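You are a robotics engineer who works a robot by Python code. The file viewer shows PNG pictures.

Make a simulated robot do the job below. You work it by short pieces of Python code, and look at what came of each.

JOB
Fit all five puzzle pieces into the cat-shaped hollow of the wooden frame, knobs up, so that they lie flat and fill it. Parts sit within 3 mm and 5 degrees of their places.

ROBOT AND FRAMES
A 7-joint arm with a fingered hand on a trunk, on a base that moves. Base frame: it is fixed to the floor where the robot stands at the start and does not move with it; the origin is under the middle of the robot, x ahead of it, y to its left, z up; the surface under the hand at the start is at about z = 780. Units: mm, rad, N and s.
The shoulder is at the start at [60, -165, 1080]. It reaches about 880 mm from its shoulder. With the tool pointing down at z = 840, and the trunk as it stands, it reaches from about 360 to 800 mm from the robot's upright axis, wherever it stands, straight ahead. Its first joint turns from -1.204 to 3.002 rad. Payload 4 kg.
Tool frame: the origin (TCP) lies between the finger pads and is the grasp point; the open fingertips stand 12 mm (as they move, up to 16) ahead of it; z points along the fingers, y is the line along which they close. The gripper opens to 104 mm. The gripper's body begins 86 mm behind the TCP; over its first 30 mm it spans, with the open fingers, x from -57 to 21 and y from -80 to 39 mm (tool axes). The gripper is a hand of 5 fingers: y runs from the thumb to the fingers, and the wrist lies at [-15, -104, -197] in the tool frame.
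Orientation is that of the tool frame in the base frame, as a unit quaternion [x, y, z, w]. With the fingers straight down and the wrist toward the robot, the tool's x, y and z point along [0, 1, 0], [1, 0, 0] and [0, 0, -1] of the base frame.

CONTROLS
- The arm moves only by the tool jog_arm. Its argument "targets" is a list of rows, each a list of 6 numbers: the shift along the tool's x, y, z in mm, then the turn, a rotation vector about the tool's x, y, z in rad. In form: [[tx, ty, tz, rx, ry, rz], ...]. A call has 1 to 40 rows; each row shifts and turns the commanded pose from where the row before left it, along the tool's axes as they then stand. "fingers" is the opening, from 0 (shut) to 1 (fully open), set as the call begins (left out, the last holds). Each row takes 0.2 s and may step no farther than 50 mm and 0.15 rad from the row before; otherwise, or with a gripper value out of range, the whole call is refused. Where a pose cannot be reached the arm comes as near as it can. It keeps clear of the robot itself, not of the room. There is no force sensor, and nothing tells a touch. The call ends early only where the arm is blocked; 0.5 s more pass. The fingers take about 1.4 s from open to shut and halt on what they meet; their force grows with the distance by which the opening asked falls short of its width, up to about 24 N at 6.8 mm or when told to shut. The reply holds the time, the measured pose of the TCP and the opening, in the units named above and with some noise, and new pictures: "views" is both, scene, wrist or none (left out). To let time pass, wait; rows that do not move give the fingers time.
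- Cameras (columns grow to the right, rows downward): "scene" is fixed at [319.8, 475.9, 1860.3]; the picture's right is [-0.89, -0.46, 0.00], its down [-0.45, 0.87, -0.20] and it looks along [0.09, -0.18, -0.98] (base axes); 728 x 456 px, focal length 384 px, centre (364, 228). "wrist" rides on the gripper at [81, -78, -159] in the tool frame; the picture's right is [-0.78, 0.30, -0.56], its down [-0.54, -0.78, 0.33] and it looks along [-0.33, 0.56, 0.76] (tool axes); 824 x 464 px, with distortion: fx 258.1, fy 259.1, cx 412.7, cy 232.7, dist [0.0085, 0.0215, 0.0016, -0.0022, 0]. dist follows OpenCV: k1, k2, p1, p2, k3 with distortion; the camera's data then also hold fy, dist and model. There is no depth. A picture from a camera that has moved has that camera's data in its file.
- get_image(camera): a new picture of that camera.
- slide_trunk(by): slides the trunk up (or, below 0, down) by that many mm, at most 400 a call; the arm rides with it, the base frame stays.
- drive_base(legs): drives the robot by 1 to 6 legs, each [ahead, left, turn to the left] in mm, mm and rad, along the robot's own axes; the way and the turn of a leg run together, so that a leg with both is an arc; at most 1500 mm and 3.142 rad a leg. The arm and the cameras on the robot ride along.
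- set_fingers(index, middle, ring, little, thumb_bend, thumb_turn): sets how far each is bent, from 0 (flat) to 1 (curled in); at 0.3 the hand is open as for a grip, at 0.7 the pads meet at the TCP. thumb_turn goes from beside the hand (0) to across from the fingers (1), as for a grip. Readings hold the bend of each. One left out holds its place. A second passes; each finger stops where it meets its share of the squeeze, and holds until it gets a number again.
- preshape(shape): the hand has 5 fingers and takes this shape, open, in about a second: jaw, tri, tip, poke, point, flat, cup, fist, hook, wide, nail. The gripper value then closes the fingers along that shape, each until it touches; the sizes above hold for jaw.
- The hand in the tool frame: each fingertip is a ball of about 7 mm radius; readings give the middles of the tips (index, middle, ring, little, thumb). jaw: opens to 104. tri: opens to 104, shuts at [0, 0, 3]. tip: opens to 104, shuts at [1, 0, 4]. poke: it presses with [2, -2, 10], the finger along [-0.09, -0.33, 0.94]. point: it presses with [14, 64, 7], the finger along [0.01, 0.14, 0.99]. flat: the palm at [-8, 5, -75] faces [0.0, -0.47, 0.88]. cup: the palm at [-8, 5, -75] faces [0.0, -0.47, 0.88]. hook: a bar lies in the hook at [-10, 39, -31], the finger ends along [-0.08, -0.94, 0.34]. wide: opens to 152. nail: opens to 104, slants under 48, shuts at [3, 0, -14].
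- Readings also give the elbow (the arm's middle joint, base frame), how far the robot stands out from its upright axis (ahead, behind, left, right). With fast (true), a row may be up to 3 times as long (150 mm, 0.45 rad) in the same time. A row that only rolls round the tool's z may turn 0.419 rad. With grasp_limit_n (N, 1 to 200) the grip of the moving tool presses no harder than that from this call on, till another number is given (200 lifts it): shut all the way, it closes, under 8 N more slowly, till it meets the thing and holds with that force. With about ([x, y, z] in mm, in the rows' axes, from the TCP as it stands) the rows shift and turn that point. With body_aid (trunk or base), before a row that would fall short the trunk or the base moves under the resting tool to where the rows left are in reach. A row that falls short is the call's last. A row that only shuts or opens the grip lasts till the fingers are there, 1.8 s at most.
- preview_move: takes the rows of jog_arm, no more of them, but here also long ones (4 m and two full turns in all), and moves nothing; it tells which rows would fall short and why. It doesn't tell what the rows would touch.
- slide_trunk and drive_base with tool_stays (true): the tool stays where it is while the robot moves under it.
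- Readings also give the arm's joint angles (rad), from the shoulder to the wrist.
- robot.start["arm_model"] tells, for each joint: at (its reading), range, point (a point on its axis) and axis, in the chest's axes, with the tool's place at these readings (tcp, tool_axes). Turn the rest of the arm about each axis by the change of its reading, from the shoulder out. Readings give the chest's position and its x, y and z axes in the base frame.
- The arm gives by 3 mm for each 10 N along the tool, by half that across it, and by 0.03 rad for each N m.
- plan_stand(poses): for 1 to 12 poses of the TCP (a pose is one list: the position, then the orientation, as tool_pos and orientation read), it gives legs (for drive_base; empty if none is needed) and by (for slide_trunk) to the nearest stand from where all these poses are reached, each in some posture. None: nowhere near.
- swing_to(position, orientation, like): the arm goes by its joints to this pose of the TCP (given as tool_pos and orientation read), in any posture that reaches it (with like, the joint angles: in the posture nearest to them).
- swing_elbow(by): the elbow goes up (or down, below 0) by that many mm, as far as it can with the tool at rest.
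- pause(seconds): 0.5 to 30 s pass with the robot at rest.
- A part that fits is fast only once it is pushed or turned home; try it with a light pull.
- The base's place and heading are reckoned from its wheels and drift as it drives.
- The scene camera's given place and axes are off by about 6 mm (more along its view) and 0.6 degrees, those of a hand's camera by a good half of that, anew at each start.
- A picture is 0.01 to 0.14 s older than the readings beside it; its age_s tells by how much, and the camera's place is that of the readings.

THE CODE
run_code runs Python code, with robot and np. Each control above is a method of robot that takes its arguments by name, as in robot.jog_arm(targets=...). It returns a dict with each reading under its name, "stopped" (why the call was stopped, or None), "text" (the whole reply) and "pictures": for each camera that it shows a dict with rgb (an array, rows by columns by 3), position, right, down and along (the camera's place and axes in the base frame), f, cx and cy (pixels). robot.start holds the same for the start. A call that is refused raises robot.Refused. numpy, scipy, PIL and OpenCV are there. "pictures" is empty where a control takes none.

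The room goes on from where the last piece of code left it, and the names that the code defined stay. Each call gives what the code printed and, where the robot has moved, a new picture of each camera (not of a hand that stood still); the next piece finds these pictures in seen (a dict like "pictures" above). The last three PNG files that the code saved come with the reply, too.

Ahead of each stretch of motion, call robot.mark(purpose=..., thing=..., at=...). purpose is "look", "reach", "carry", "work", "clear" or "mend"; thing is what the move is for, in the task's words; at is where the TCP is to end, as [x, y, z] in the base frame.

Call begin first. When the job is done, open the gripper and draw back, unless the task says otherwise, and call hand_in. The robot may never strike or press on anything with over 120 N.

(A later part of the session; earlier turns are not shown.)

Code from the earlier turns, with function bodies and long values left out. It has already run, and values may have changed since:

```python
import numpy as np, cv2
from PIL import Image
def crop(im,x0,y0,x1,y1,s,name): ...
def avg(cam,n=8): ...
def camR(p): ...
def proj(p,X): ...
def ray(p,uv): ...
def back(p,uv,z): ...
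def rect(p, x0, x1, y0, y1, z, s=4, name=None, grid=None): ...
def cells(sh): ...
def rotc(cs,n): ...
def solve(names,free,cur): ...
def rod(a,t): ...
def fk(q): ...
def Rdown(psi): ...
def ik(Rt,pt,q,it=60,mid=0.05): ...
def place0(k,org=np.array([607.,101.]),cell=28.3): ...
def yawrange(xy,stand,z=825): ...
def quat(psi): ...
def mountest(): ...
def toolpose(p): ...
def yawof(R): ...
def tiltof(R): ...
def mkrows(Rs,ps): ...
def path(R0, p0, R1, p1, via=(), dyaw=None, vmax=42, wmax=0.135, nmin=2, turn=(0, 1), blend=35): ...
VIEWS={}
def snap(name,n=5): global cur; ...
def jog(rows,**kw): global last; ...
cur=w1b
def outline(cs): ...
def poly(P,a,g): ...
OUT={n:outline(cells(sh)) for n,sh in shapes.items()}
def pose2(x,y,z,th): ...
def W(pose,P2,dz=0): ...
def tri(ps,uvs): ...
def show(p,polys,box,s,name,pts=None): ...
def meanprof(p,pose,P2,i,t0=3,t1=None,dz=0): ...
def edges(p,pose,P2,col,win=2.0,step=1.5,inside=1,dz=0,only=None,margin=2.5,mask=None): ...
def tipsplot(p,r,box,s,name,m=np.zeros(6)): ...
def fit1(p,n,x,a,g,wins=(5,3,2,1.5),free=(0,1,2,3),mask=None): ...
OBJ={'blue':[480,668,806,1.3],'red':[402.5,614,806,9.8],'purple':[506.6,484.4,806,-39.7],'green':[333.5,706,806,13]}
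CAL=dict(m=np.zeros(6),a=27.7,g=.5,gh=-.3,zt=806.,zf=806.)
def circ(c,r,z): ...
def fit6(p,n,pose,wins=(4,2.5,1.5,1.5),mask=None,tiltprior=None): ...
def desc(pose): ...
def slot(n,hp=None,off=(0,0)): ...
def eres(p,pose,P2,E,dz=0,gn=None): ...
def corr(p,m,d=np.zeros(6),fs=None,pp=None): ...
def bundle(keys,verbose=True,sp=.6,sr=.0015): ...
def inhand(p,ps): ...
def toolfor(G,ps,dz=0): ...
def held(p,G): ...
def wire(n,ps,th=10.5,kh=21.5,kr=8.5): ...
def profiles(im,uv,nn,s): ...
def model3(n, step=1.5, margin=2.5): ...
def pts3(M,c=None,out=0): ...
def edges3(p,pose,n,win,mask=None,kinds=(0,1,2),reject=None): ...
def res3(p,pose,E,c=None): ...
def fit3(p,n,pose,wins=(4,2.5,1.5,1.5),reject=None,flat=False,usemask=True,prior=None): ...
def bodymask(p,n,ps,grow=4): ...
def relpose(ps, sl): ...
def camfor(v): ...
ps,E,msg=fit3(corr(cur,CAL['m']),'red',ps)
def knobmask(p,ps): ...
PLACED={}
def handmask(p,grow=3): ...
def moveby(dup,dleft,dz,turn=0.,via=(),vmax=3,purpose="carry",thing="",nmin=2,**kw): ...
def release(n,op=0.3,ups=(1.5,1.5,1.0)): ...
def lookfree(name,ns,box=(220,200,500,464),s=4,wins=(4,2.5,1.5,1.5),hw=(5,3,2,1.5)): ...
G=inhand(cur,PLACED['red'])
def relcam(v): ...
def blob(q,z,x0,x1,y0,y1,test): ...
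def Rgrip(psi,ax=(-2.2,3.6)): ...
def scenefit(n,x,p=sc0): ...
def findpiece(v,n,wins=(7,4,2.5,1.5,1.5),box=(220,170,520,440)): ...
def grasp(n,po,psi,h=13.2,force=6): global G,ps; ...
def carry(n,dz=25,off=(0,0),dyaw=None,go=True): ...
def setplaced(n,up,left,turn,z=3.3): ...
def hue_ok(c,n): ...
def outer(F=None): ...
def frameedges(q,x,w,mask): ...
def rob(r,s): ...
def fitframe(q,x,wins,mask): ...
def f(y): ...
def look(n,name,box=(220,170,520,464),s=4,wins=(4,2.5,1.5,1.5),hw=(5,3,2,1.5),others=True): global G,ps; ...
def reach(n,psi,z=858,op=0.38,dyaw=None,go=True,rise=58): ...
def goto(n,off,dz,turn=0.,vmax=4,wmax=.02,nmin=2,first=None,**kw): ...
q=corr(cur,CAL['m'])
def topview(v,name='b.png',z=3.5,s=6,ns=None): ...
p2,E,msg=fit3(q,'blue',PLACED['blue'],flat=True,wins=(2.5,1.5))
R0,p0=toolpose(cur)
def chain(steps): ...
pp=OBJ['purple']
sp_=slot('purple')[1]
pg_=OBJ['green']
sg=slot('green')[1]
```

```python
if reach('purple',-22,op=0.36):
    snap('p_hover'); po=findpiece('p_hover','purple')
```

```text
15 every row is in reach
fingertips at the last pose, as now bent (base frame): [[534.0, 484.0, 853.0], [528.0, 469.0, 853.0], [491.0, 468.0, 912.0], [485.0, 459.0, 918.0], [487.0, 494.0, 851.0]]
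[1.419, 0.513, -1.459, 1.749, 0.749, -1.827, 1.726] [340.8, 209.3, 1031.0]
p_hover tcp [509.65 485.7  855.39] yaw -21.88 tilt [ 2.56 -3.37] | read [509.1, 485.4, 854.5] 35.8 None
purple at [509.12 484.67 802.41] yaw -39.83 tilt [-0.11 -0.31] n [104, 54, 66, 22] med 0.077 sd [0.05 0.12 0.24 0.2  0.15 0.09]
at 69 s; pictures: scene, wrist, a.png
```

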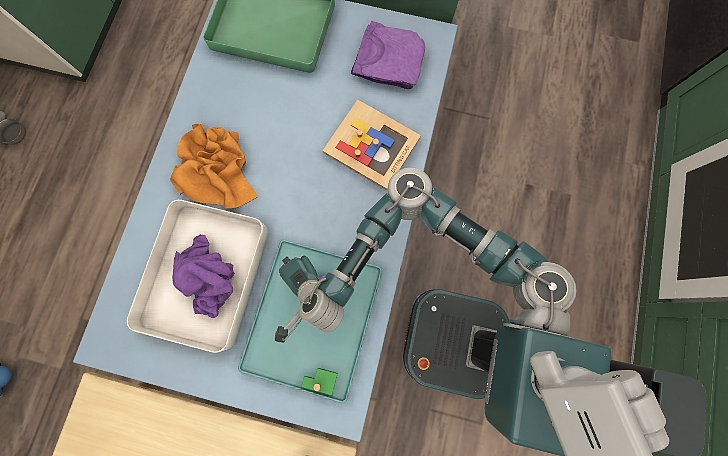

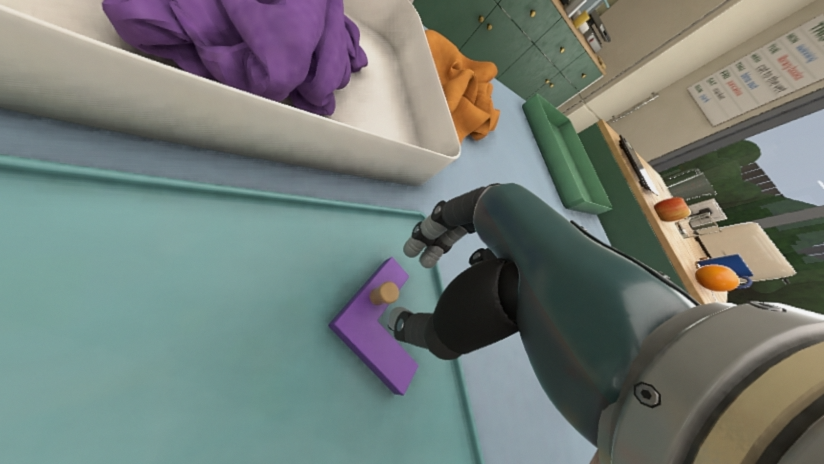

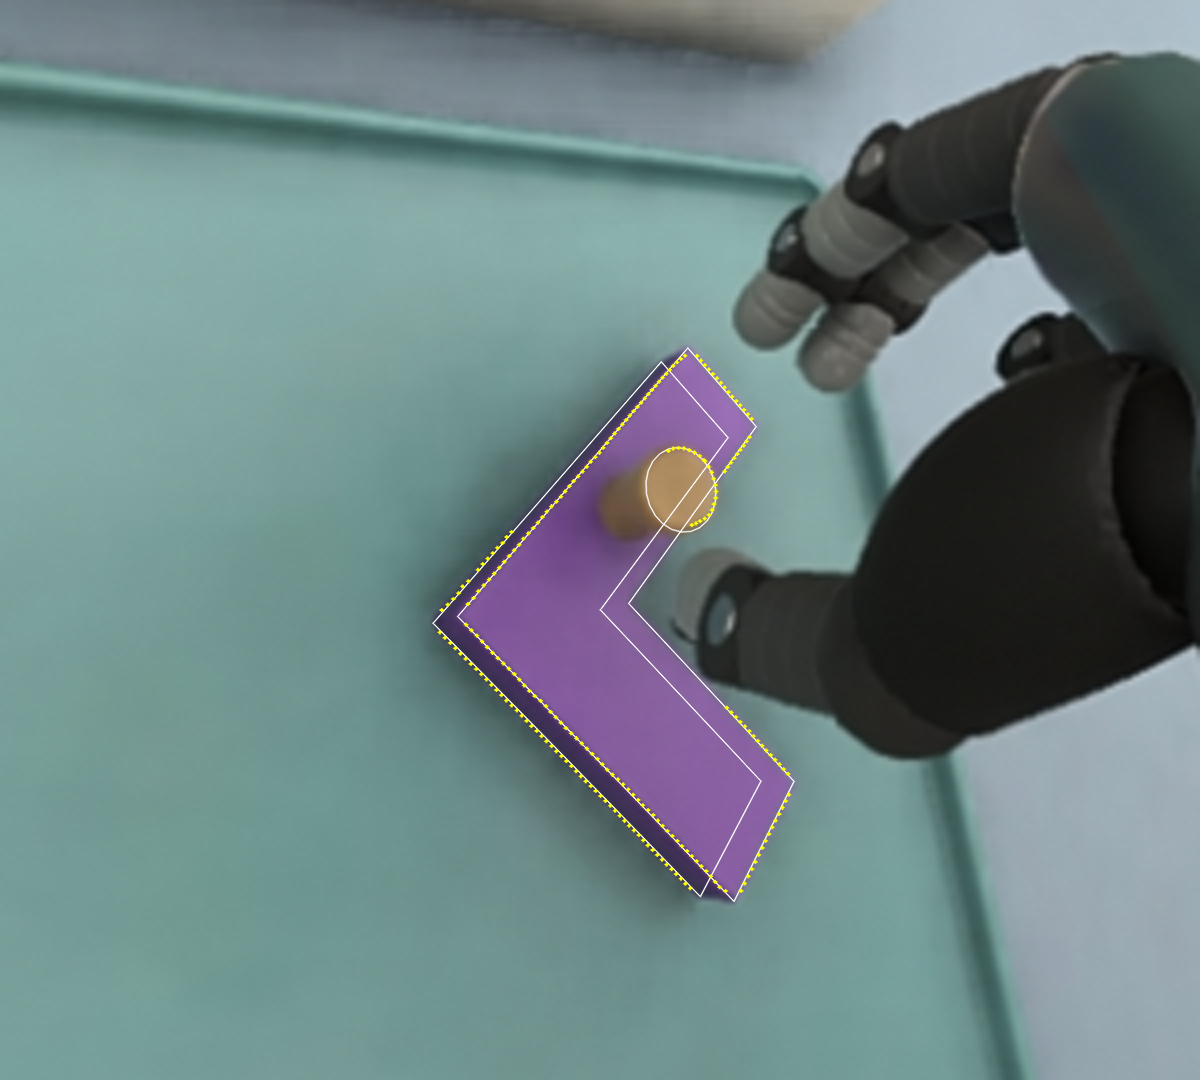

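```python
ok=grasp('purple',po,-22,h=12.8,force=7)
```

```text
p_pre tcp [507.9  484.12 815.78] yaw -21.98 tilt [ 2.72 -3.45] | read [507.8, 482.8, 815.1] 35.8 None
at [507.91 485.03 802.47] yaw -39.96 tilt [ 0.16 -0.41] n [86, 18, 85, 22] med 0.177 sd [0.05 0.16 0.28 0.24 0.24 0.11]
  in hand [ 1.35 -1.22 13.22] axis [-2.49  4.12] neck [ 0.94 -0.54  3.73]
4.9 [[9.1, 8.0, 5.0], [-8.3, 10.2, 4.3], [-24.7, -6.7, -56.2], [-35.8, -8.3, -62.7], [-0.1, -14.0, 4.5]]
p_grip tcp [508.16 483.84 815.65] yaw -21.99 tilt [ 2.71 -3.44] | read [508.1, 482.5, 815.0] 4.9 None
at [507.26 484.74 802.48] yaw -40.23 tilt [ 0.31 -0.69] n [73, 40, 71, 21] med 0.120 sd [0.05 0.18 0.28 0.25 0.2  0.12]
  in hand [ 0.99 -2.04 13.04] axis [-2.7   4.36] neck [ 0.55 -1.33  3.74]
at 72 s; pictures: scene, wrist, a.png
```

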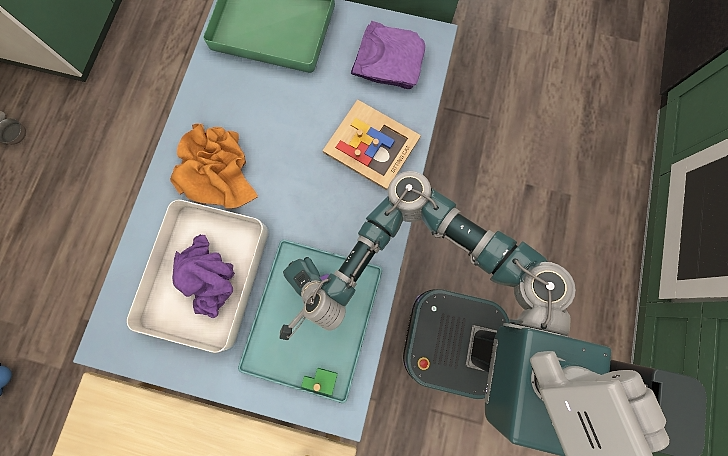

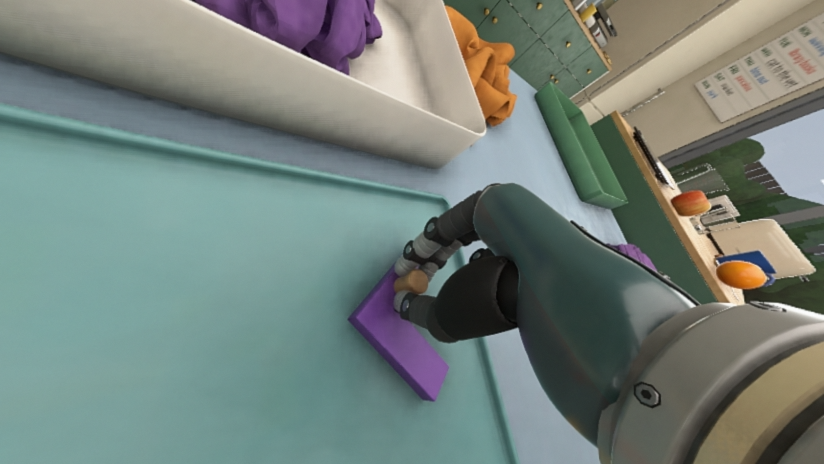

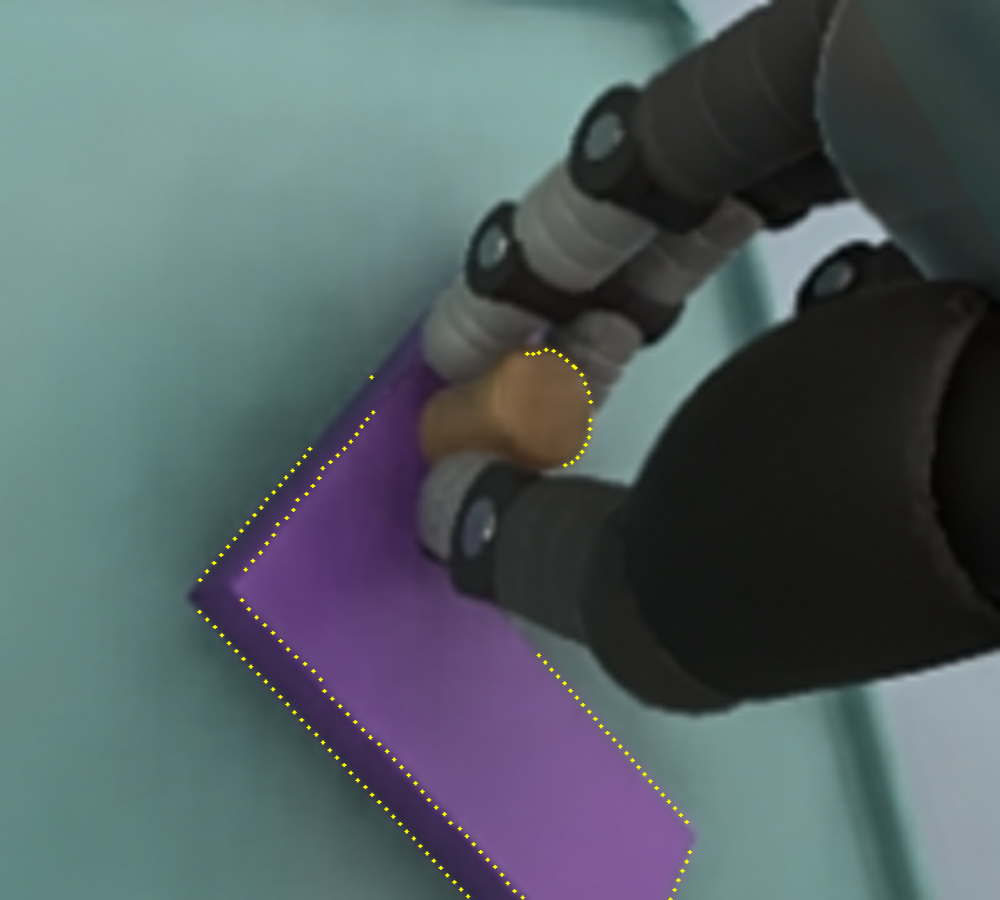

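```python
def resetplaced(d):
    for k,v in d.items(): setplaced(k,*v,3.5)
STATE={'red':(.55,.25,.1),'yellow':(.43,-.35,0),'blue':(1.45,0,.05)}
OBJ['hollow']=[593.0,88.2,801.3,-4.82]; resetplaced(STATE)
if carry('purple',dz=27,off=(0,-1)):
    snap('p_over'); look('purple','p_over',hw=(9,6,4,2,1.5),box=(220,130,540,464))
```

```text
22 [448.   17.1 841.5] 103.5 every row is in reach
fingertips at the last pose, as now bent (base frame): [[437.0, 23.0, 837.0], [453.0, 29.0, 839.0]
[1.229, 1.389, -1.281, 0.993, 2.224, -1.737, -1.946] [166.4, -23.8, 1056.7]
p_over tcp [448.5   14.92 841.91] yaw 103.41 tilt [1.29 4.74] | read [447.4, 16.8, 841.5] 5.9 None
frame [593.37  85.01 800.77  -4.87] 0.112 [45  2  0  0  0  0  0  0  0 73] [50 44 17  0]
purple n [60, 45, 72, 21] med 0.123 sd [0.12 0.12 0.26 0.25 0.22 0.13]
  in hand [ 0.37 -0.69 11.62] axis [-3.02  3.16] neck [-0.05 -0.26  3.72]
  >> up 0.22 left 1.22 z 29.49 | turn -2.00 | lean(up,left) [ 1.   -0.88]
   red up 0.76 left 0.14 z 3.50 | turn -0.30 | lean(up,left) [0. 0.] n [15, 4, 0, 0] med 0.037 sd [0.15 0.81 0.01 0.01 0.01 1.22]
   yellow up 0.69 left -0.15 z 3.50 | turn -0.20 | lean(up,left) [0. 0.] n [59, 43, 0, 21] med 0.093 sd [0.09 0.07 0.01 0.01 0.01 0.15]
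   blue up 1.64 left 0.57 z 3.50 | turn 0.02 | lean(up,left) [-0. -0.] n [4, 27, 0, 0] med 0.039 sd [0.47 0.45 0.01 0.01 0.01 0.84]
at 77 s; pictures: scene, wrist, a.png
```

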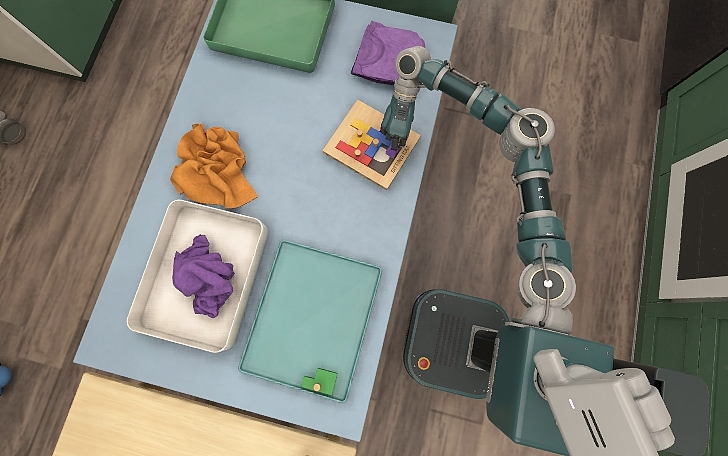

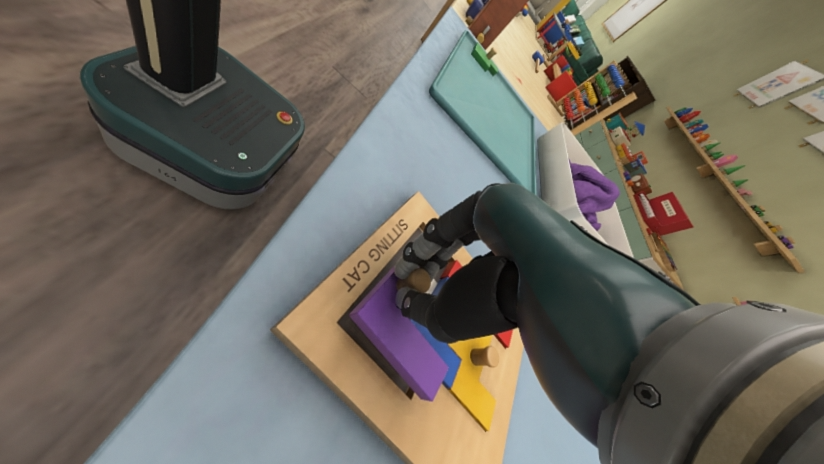

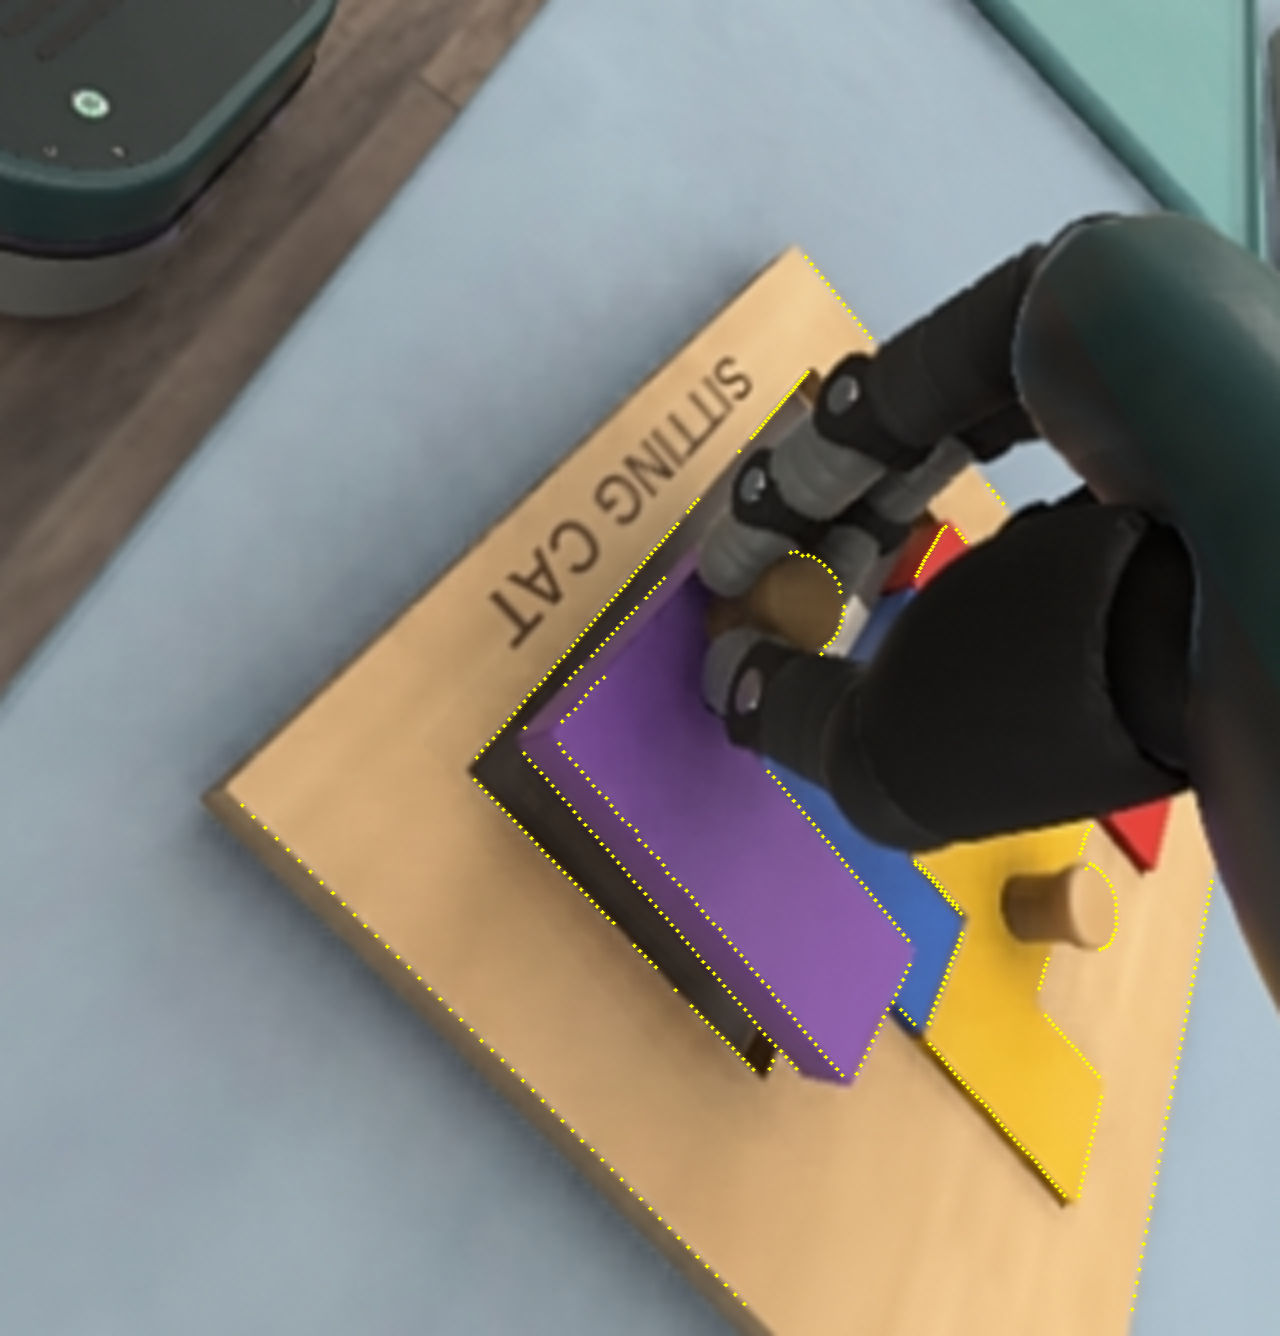

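```python
goto('purple',(0,-0.7),14.6,first=.5)
snap('p_low'); look('purple','p_low',box=(240,170,540,464))
```

```text
shift [ -0.57  -1.71 -14.89] turn [-0.95 -0.94  2.  ]
p_low tcp [447.52  13.74 827.66] yaw 105.38 tilt [2.07 3.8 ] | read [448.0, 16.0, 827.3] 5.9 None
frame [593.16  84.51 801.15  -4.79] 0.064 [14  0  0  0  0  0  0  0  6  0] [48 35 15  0]
purple n [66, 45, 19, 20] med 0.120 sd [0.19 0.17 0.31 0.31 0.24 0.14]
  in hand [ 0.57 -0.88 11.25] axis [-3.32  2.89] neck [ 0.13 -0.5   3.72]
  >> up -0.53 left 0.22 z 15.22 | turn 0.07 | lean(up,left) [ 0.37 -0.1 ]
   red up 0.50 left 0.92 z 3.50 | turn -0.12 | lean(up,left) [-0. -0.] n [8, 3, 0, 0] med 0.057 sd [0.26 1.58 0.01 0.01 0.01 1.42]
   yellow up 0.71 left -0.11 z 3.50 | turn -0.09 | lean(up,left) [0. 0.] n [61, 36, 0, 21] med 0.088 sd [0.09 0.06 0.01 0.01 0.01 0.14]
   blue up 1.60 left 0.44 z 3.50 | turn -0.04 | lean(up,left) [-0. -0.] n [10, 30, 0, 0] med 0.051 sd [0.38 0.32 0.01 0.01 0.01 0.67]
at 79 s; pictures: scene, wrist, a.png
```

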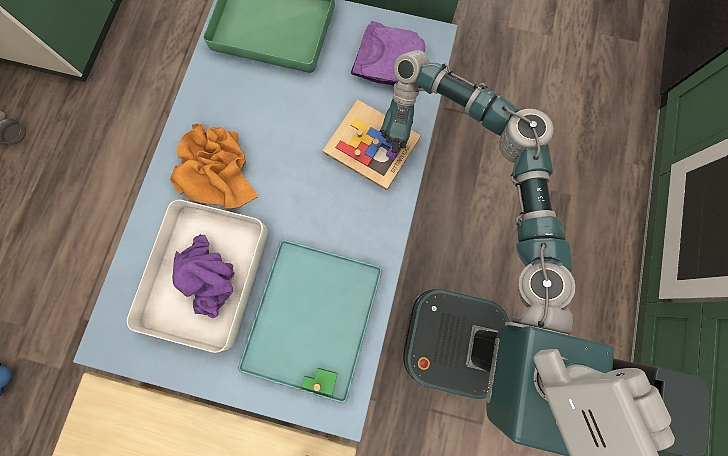

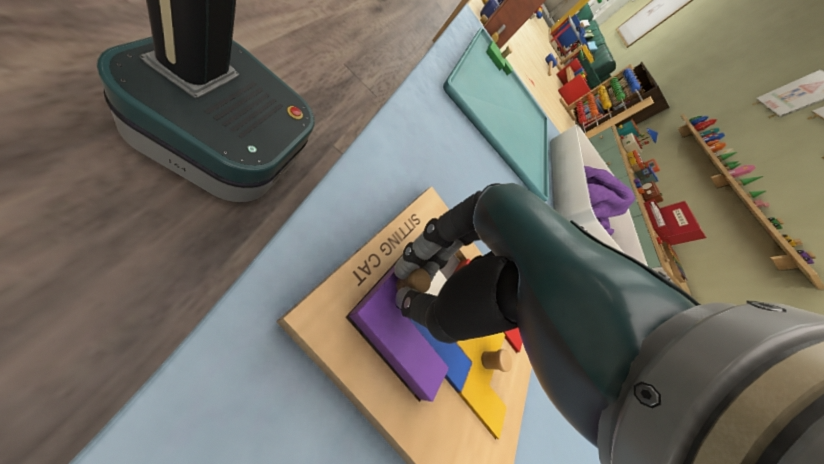

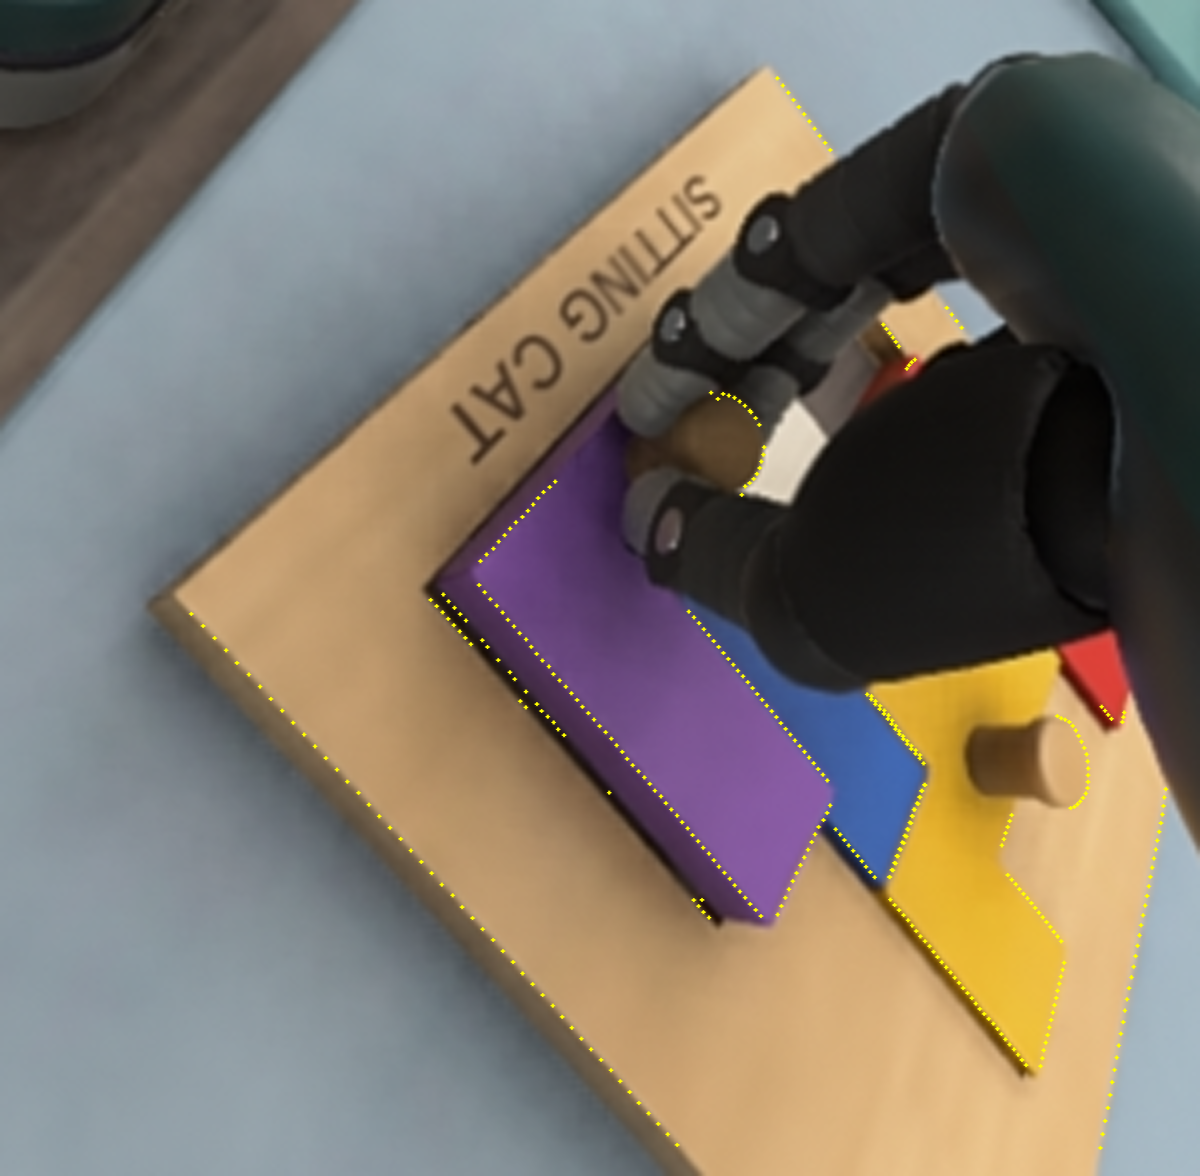

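```python
def frameedges(q,x,w,mask):
    Eh=edges(q,pose2(*x),poly(OUT['hollow'],CAL['a'],CAL['gh']),'wood',w,inside=-1,mask=mask)
    Eo=edges(q,pose2(*x),outer(),'woodout',w,step=2.5,margin=4,mask=mask)
    return Eh,Eo
def bodymask(p,n,ps,grow=4,_b=bodymask):
    if grow>0: return _b(p,n,ps,grow)
    from scipy.ndimage import binary_erosion
    return binary_erosion(_b(p,n,ps,1))
q=corr(cur,CAL['m'])
mask=handmask(q)|bodymask(q,'purple',ps,0)
for k in PLACED: mask|=bodymask(q,k,PLACED[k],2)
x,Eh,Eo,r=fitframe(q,OBJ['hollow'],(2,1.5),mask); print(x.round(2),np.bincount(Eh[:,0].astype(int),minlength=10),r)
OBJ['hollow']=list(x); resetplaced(STATE)
print(relpose(ps,slot('purple')))
pso,_,_=fit3(corr(VIEWS['p_over'],CAL['m']),'purple',held(VIEWS['p_over'],G)); Go=inhand(VIEWS['p_over'],pso)
print(relpose(held(cur,Go),slot('purple')))
pgr,_,_=fit3(corr(VIEWS['p_grip'],CAL['m']),'purple',held(VIEWS['p_grip'],G)); print(inhand(VIEWS['p_grip'],pgr)[1],Go[1],G[1])
hp=pose2(*x)
show(q,wire('purple',ps,12)[:2]+[W(hp,poly(OUT['hollow'],CAL['a'],CAL['gh']))],(335,255,465,410),8,'a.png')
d=np.abs(cur['rgb'].astype(int)-VIEWS['p_over']['rgb'])*4
crop(d.clip(0,255).astype(np.uint8),335,255,465,410,6,'b.png')
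```

```text
[592.99  84.49 801.25  -4.79] [14  0  0  0  0  0  0  0  6 14] 0.07435275126837877
up -0.36 left 0.25 z 15.12 | turn 0.07 | lean(up,left) [ 0.37 -0.1 ]
up -0.23 left 0.52 z 14.77 | turn -0.15 | lean(up,left) [-0.    0.05]
[ 0.99397316 -2.04102982 13.03948931] [ 0.37103407 -0.69257135 11.62212344] [ 0.56526641 -0.88190723 11.24623809]
at 79 s; pictures: a.png, b.png
```

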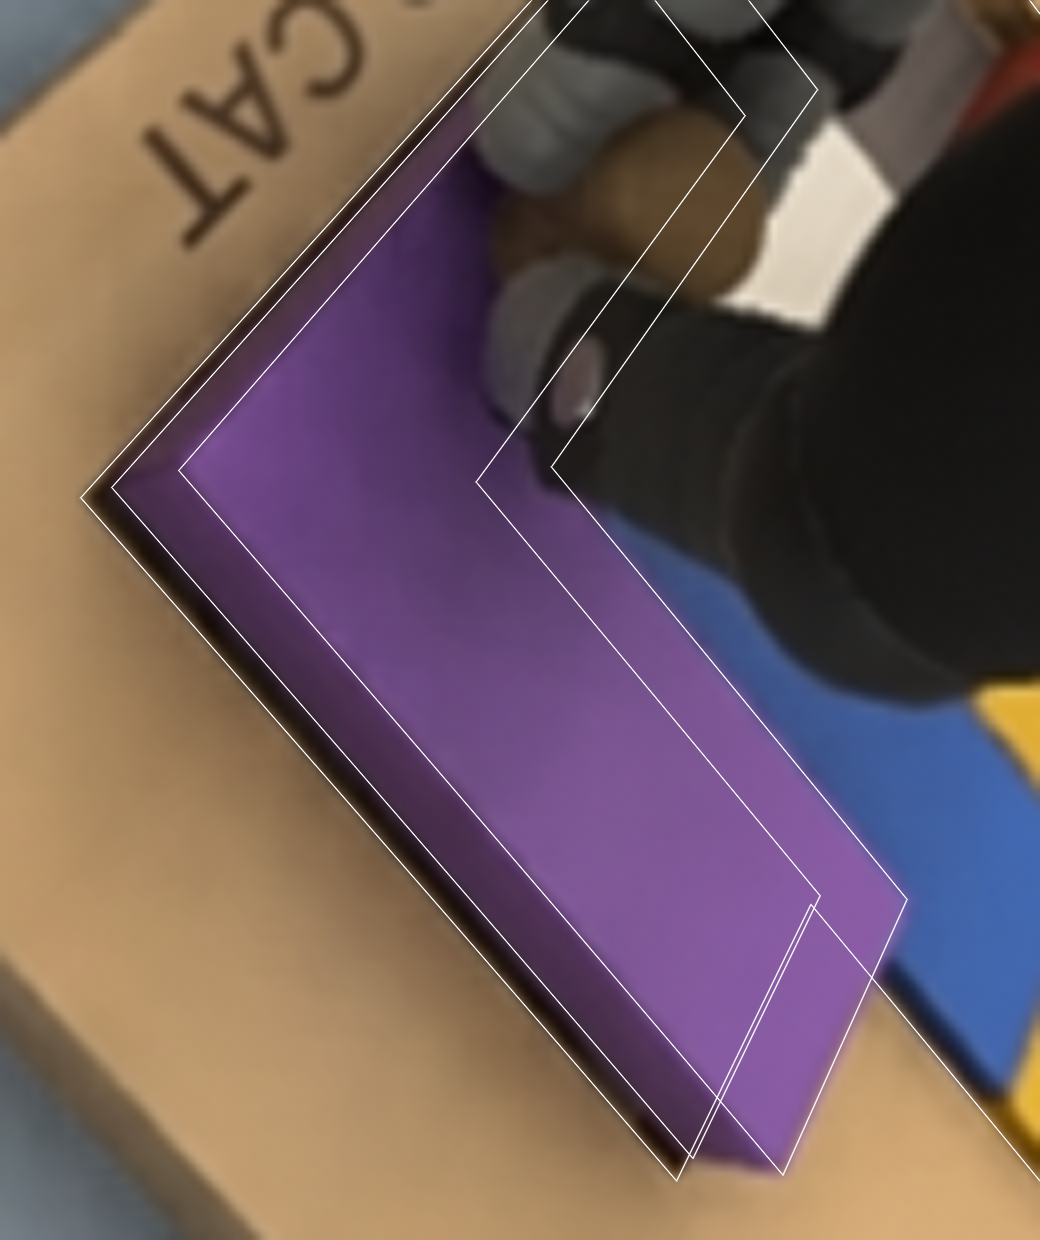

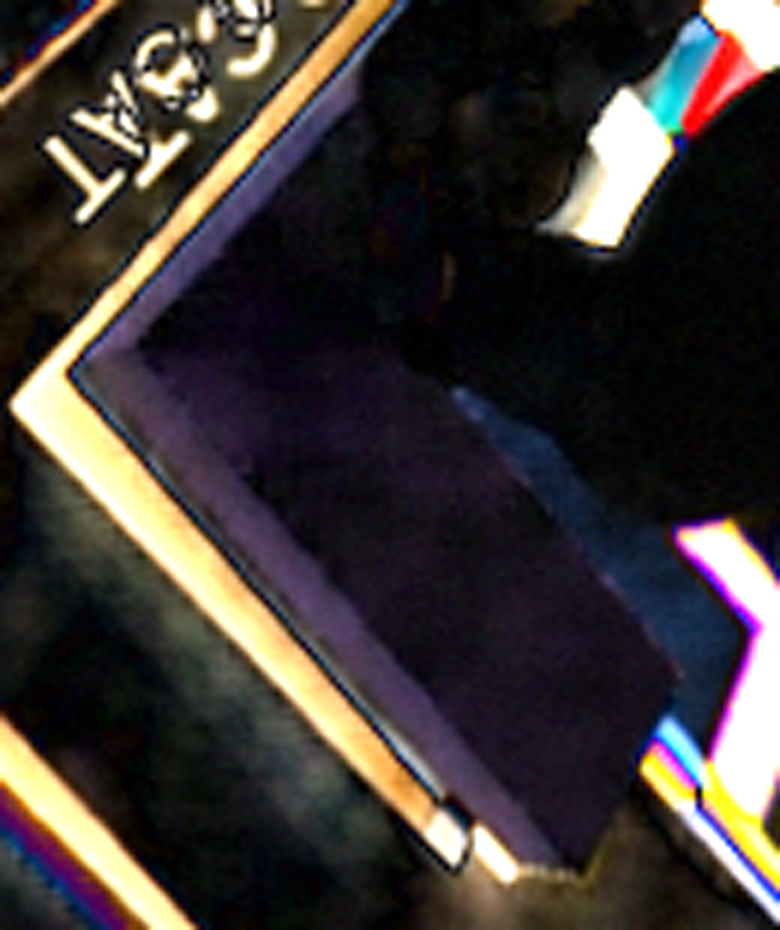

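```python
G=Go
moveby(0.15,-0.1,-7.0,via=[(0.15,-0.1,-1.2)],thing="purple puzzle piece",vmax=2.2)
snap('p_in'); look('purple','p_in',box=(240,170,540,464))
```

```text
p_in tcp [446.85  14.51 820.56] yaw 105.42 tilt [1.89 3.95] | read [447.4, 17.1, 820.5] 5.9 None
frame [591.17  84.7  800.93  -4.81] 0.048 [0 0 0 0 0 0 0 0 7 2] [47 30 14  0]
purple n [68, 45, 58, 20] med 0.079 sd [0.15 0.13 0.28 0.23 0.2  0.12]
  in hand [ 0.14 -0.59 11.71] axis [-2.81  2.48] neck [-0.26 -0.24  3.72]
  >> up 1.04 left 1.32 z 7.92 | turn -0.05 | lean(up,left) [ 0.23 -0.8 ]
numpy/_core/fromnumeric.py:3860: RuntimeWarning: Mean of empty slice.
  return _methods._mean(a, axis=axis, dtype=dtype,
numpy/_core/_methods.py:144: RuntimeWarning: invalid value encountered in scalar divide
  ret = ret.dtype.type(ret / rcount)
   red up 0.55 left 0.25 z 3.50 | turn 0.10 | lean(up,left) [0. 0.] n [0, 0, 0, 0] med nan sd [8.   8.   0.01 0.01 0.01 8.  ]
   yellow up 1.13 left -0.26 z 3.50 | turn -0.12 | lean(up,left) [ 0.01 -0.  ] n [62, 36, 0, 17] med 0.131 sd [0.1  0.06 0.01 0.01 0.01 0.15]
   blue up 1.97 left 0.49 z 3.50 | turn -0.12 | lean(up,left) [-0. -0.] n [13, 30, 0, 0] med 0.051 sd [0.34 0.28 0.01 0.01 0.01 0.59]
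at 80 s; pictures: scene, wrist, a.png
```

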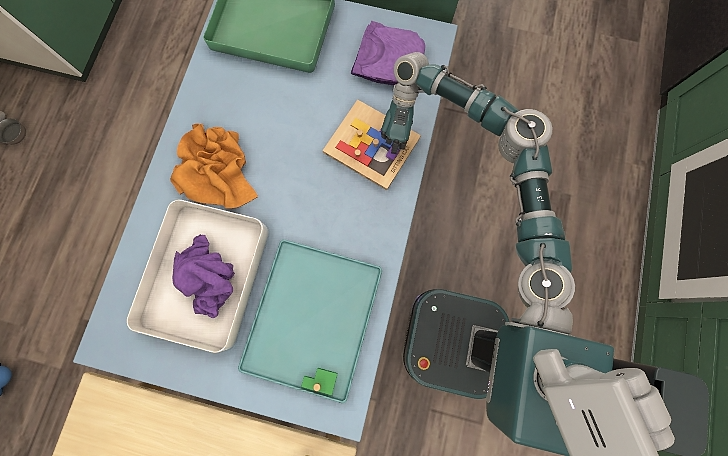

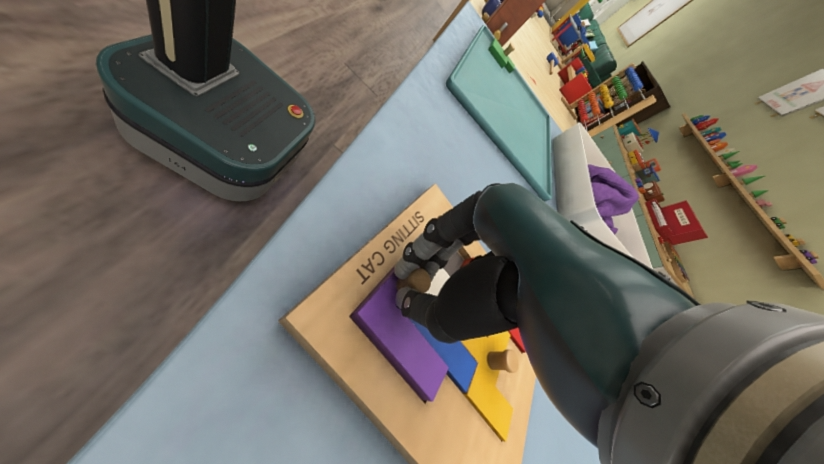

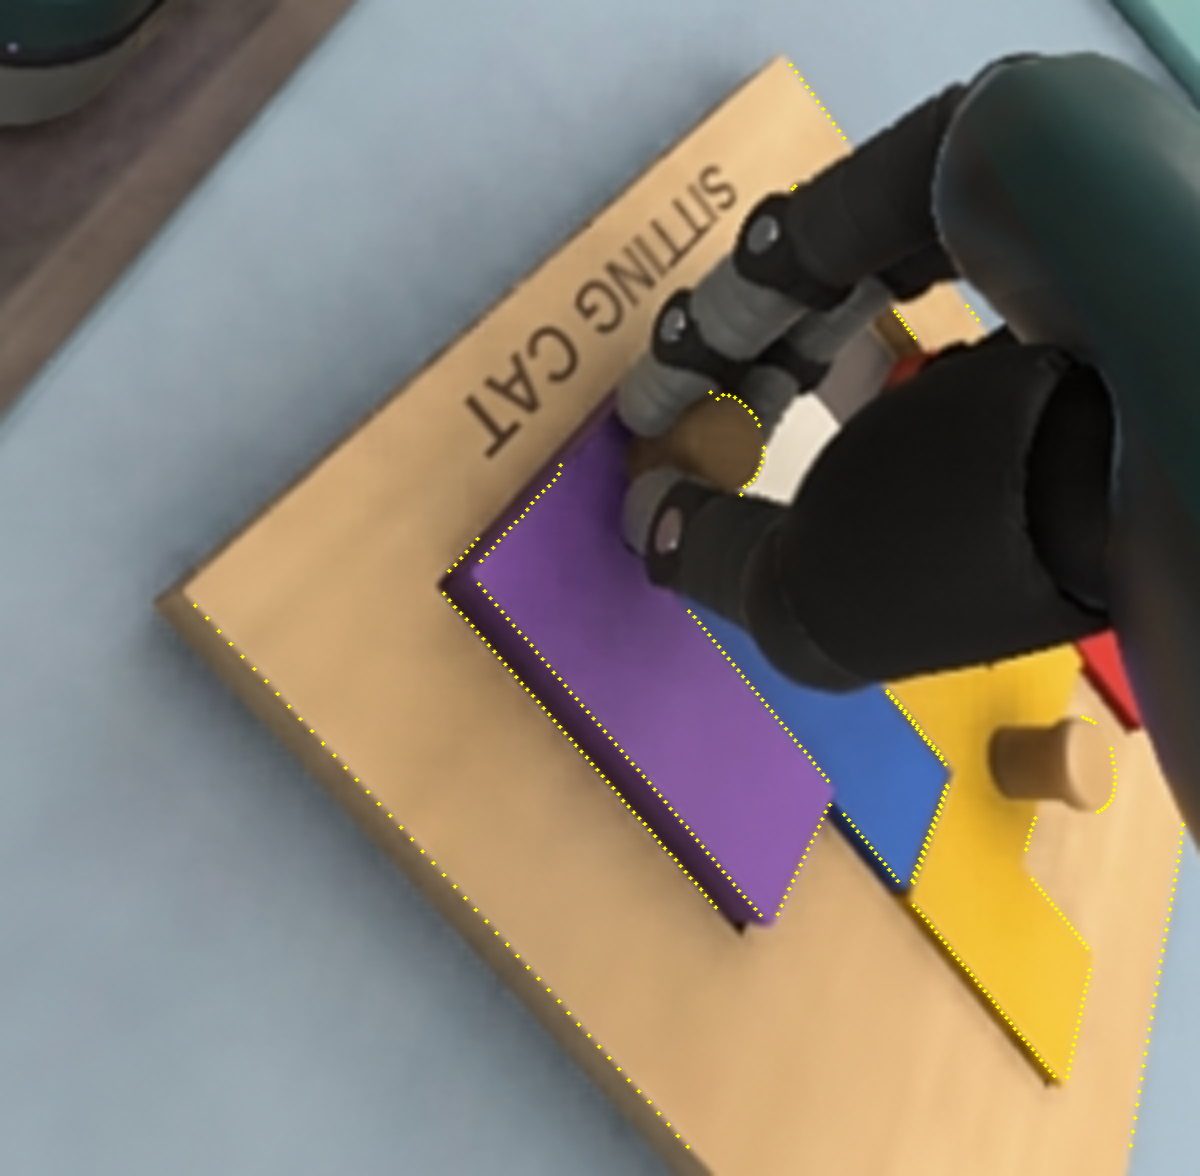

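```python
def frameedges(q,x,w,mask):
    Eh=edges(q,pose2(*x),poly(OUT['hollow'],CAL['a'],CAL['gh']),'wood',w,inside=-1,mask=mask)
    Eo=edges(q,pose2(*x),outer(),'woodout',w,step=2.5,margin=4,mask=mask)
    miss=[i for i in range(4) if (Eo[:,0]==i).sum()<3]
    if miss: Eo=np.r_[Eo,edges(q,pose2(*x),outer(),'wood',w,step=2.5,margin=4,mask=mask,only=miss)]
    return Eh,Eo
look('purple','p_in',box=(240,170,540,464))
moveby(-0.3,-1.3,-4.6,via=[(-0.3,-1.2,-2.5)],thing="purple puzzle piece",vmax=1.8)
snap('p_seat'); look('purple','p_seat',box=(240,170,540,464))
```

```text
frame [592.21  84.84 800.25  -4.79] 0.067 [0 0 0 0 0 0 0 0 7 0] [47 30 15 75]
purple n [68, 45, 58, 20] med 0.080 sd [0.15 0.13 0.28 0.23 0.2  0.12]
  in hand [ 0.14 -0.59 11.7 ] axis [-2.81  2.48] neck [-0.26 -0.25  3.72]
  >> up -0.02 left 1.15 z 8.60 | turn -0.07 | lean(up,left) [ 0.23 -0.8 ]
   red up 0.55 left 0.32 z 3.50 | turn 0.64 | lean(up,left) [-0.  0.] n [0, 0, 0, 0] med nan sd [8.   8.   0.01 0.01 0.01 8.  ]
   yellow up 0.86 left -0.03 z 3.50 | turn -0.17 | lean(up,left) [ 0. -0.] n [62, 36, 0, 17] med 0.132 sd [0.1  0.06 0.01 0.01 0.01 0.14]
   blue up 1.56 left 0.74 z 3.50 | turn -0.14 | lean(up,left) [-0. -0.] n [14, 30, 0, 0] med 0.089 sd [0.34 0.27 0.01 0.01 0.01 0.6 ]
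p_seat tcp [447.75  12.47 817.02] yaw 105.35 tilt [1.96 3.89] | read [447.4, 13.1, 816.6] 5.9 None
frame [593.26  84.33 800.69  -4.85] 0.07 [0 0 0 0 0 0 0 0 6 1] [47 28 11 75]
purple n [73, 41, 0, 21] med 0.169 sd [0.22 0.24 0.38 0.65 0.43 0.23]
  in hand [-0.95  0.48 11.5 ] axis [ 0.47 -1.69] neck [-0.89  0.24  3.7 ]
  >> up 0.72 left 0.81 z 4.93 | turn -0.54 | lean(up,left) [-1.48 -5.79]
   red up 0.55 left 0.25 z 3.50 | turn 0.10 | lean(up,left) [0. 0.] n [0, 0, 0, 0] med nan sd [8.   8.   0.01 0.01 0.01 8.  ]
   yellow up 0.81 left -0.09 z 3.50 | turn -0.05 | lean(up,left) [0. 0.] n [61, 36, 0, 16] med 0.121 sd [0.1  0.06 0.01 0.01 0.01 0.14]
   blue up 1.56 left 0.65 z 3.50 | turn -0.06 | lean(up,left) [-0. -0.] n [15, 29, 0, 0] med 0.068 sd [0.33 0.26 0.01 0.01 0.01 0.57]
at 82 s; pictures: scene, wrist, a.png
```

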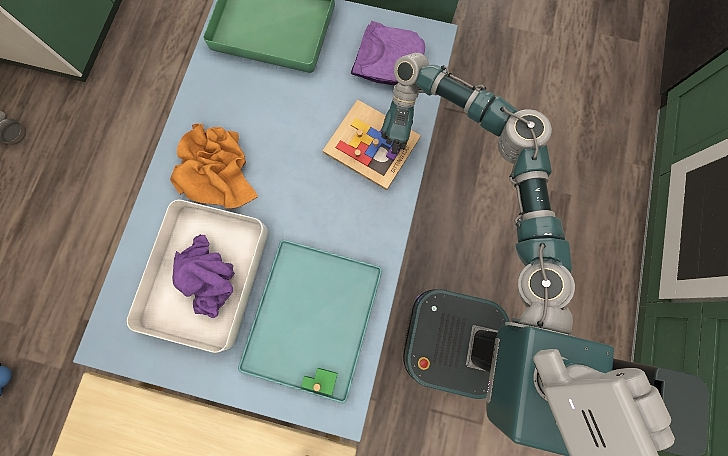

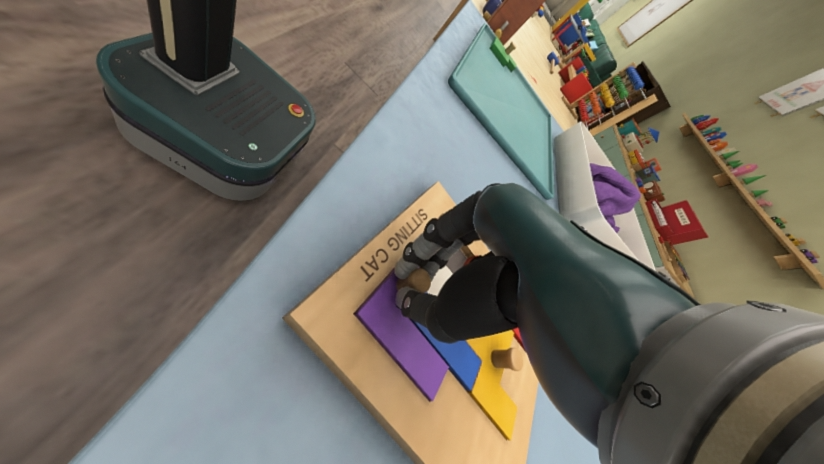

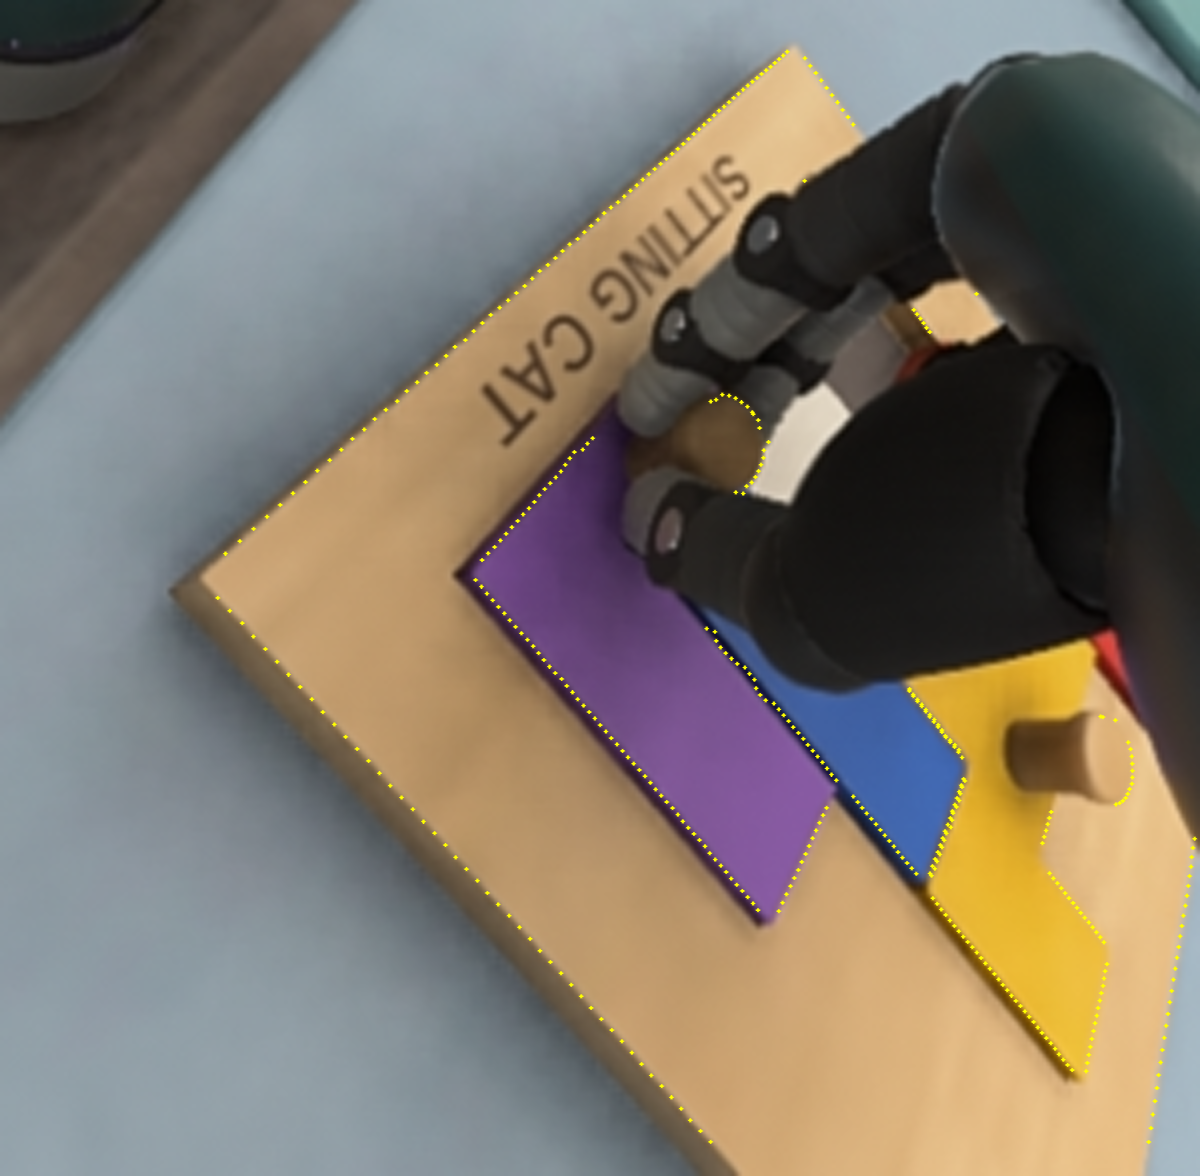

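```python
G=Go; ps=held(cur,Go); print(relpose(ps,slot('purple')))
z=(ps[1]-slot('purple')[1])[2]
if z<5.0:
    setplaced('purple',0,-.3,0,3.5)
    release('purple',op=0.31,ups=(0.3,1.5,2.0,3.0))
    snap('p_rel'); look(None,'p_rel',box=(240,170,540,464)); topview('p_rel')
```

```text
up -0.11 left -0.73 z 4.68 | turn -0.11 | lean(up,left) [ 0.12 -0.03]
p_rel tcp [447.9   13.17 823.59] yaw 105.29 tilt [1.9  3.91] | read [447.1, 15.3, 822.2] 31.7 None
frame [593.36  84.97 801.35  -4.92] 0.058 [ 0  0  0  0  0  0  0  0 11  0] [48 32  8 75]
   red up 0.52 left 1.59 z 3.50 | turn -0.53 | lean(up,left) [-0. -0.] n [6, 0, 0, 0] med 0.062 sd [0.7  4.59 0.01 0.01 0.01 4.24]
   yellow up 0.86 left -0.02 z 3.50 | turn -0.16 | lean(up,left) [ 0. -0.] n [53, 36, 0, 13] med 0.131 sd [0.11 0.07 0.01 0.01 0.01 0.19]
   blue up 1.51 left 0.67 z 3.50 | turn -0.05 | lean(up,left) [-0. -0.] n [26, 29, 0, 0] med 0.060 sd [0.13 0.08 0.01 0.01 0.01 0.17]
   purple up 0.39 left -0.10 z 3.50 | turn -0.06 | lean(up,left) [ 0. -0.] n [91, 24, 0, 21] med 0.084 sd [0.05 0.05 0.01 0.01 0.01 0.08]
at 84 s; pictures: scene, wrist, a.png, b.png
```

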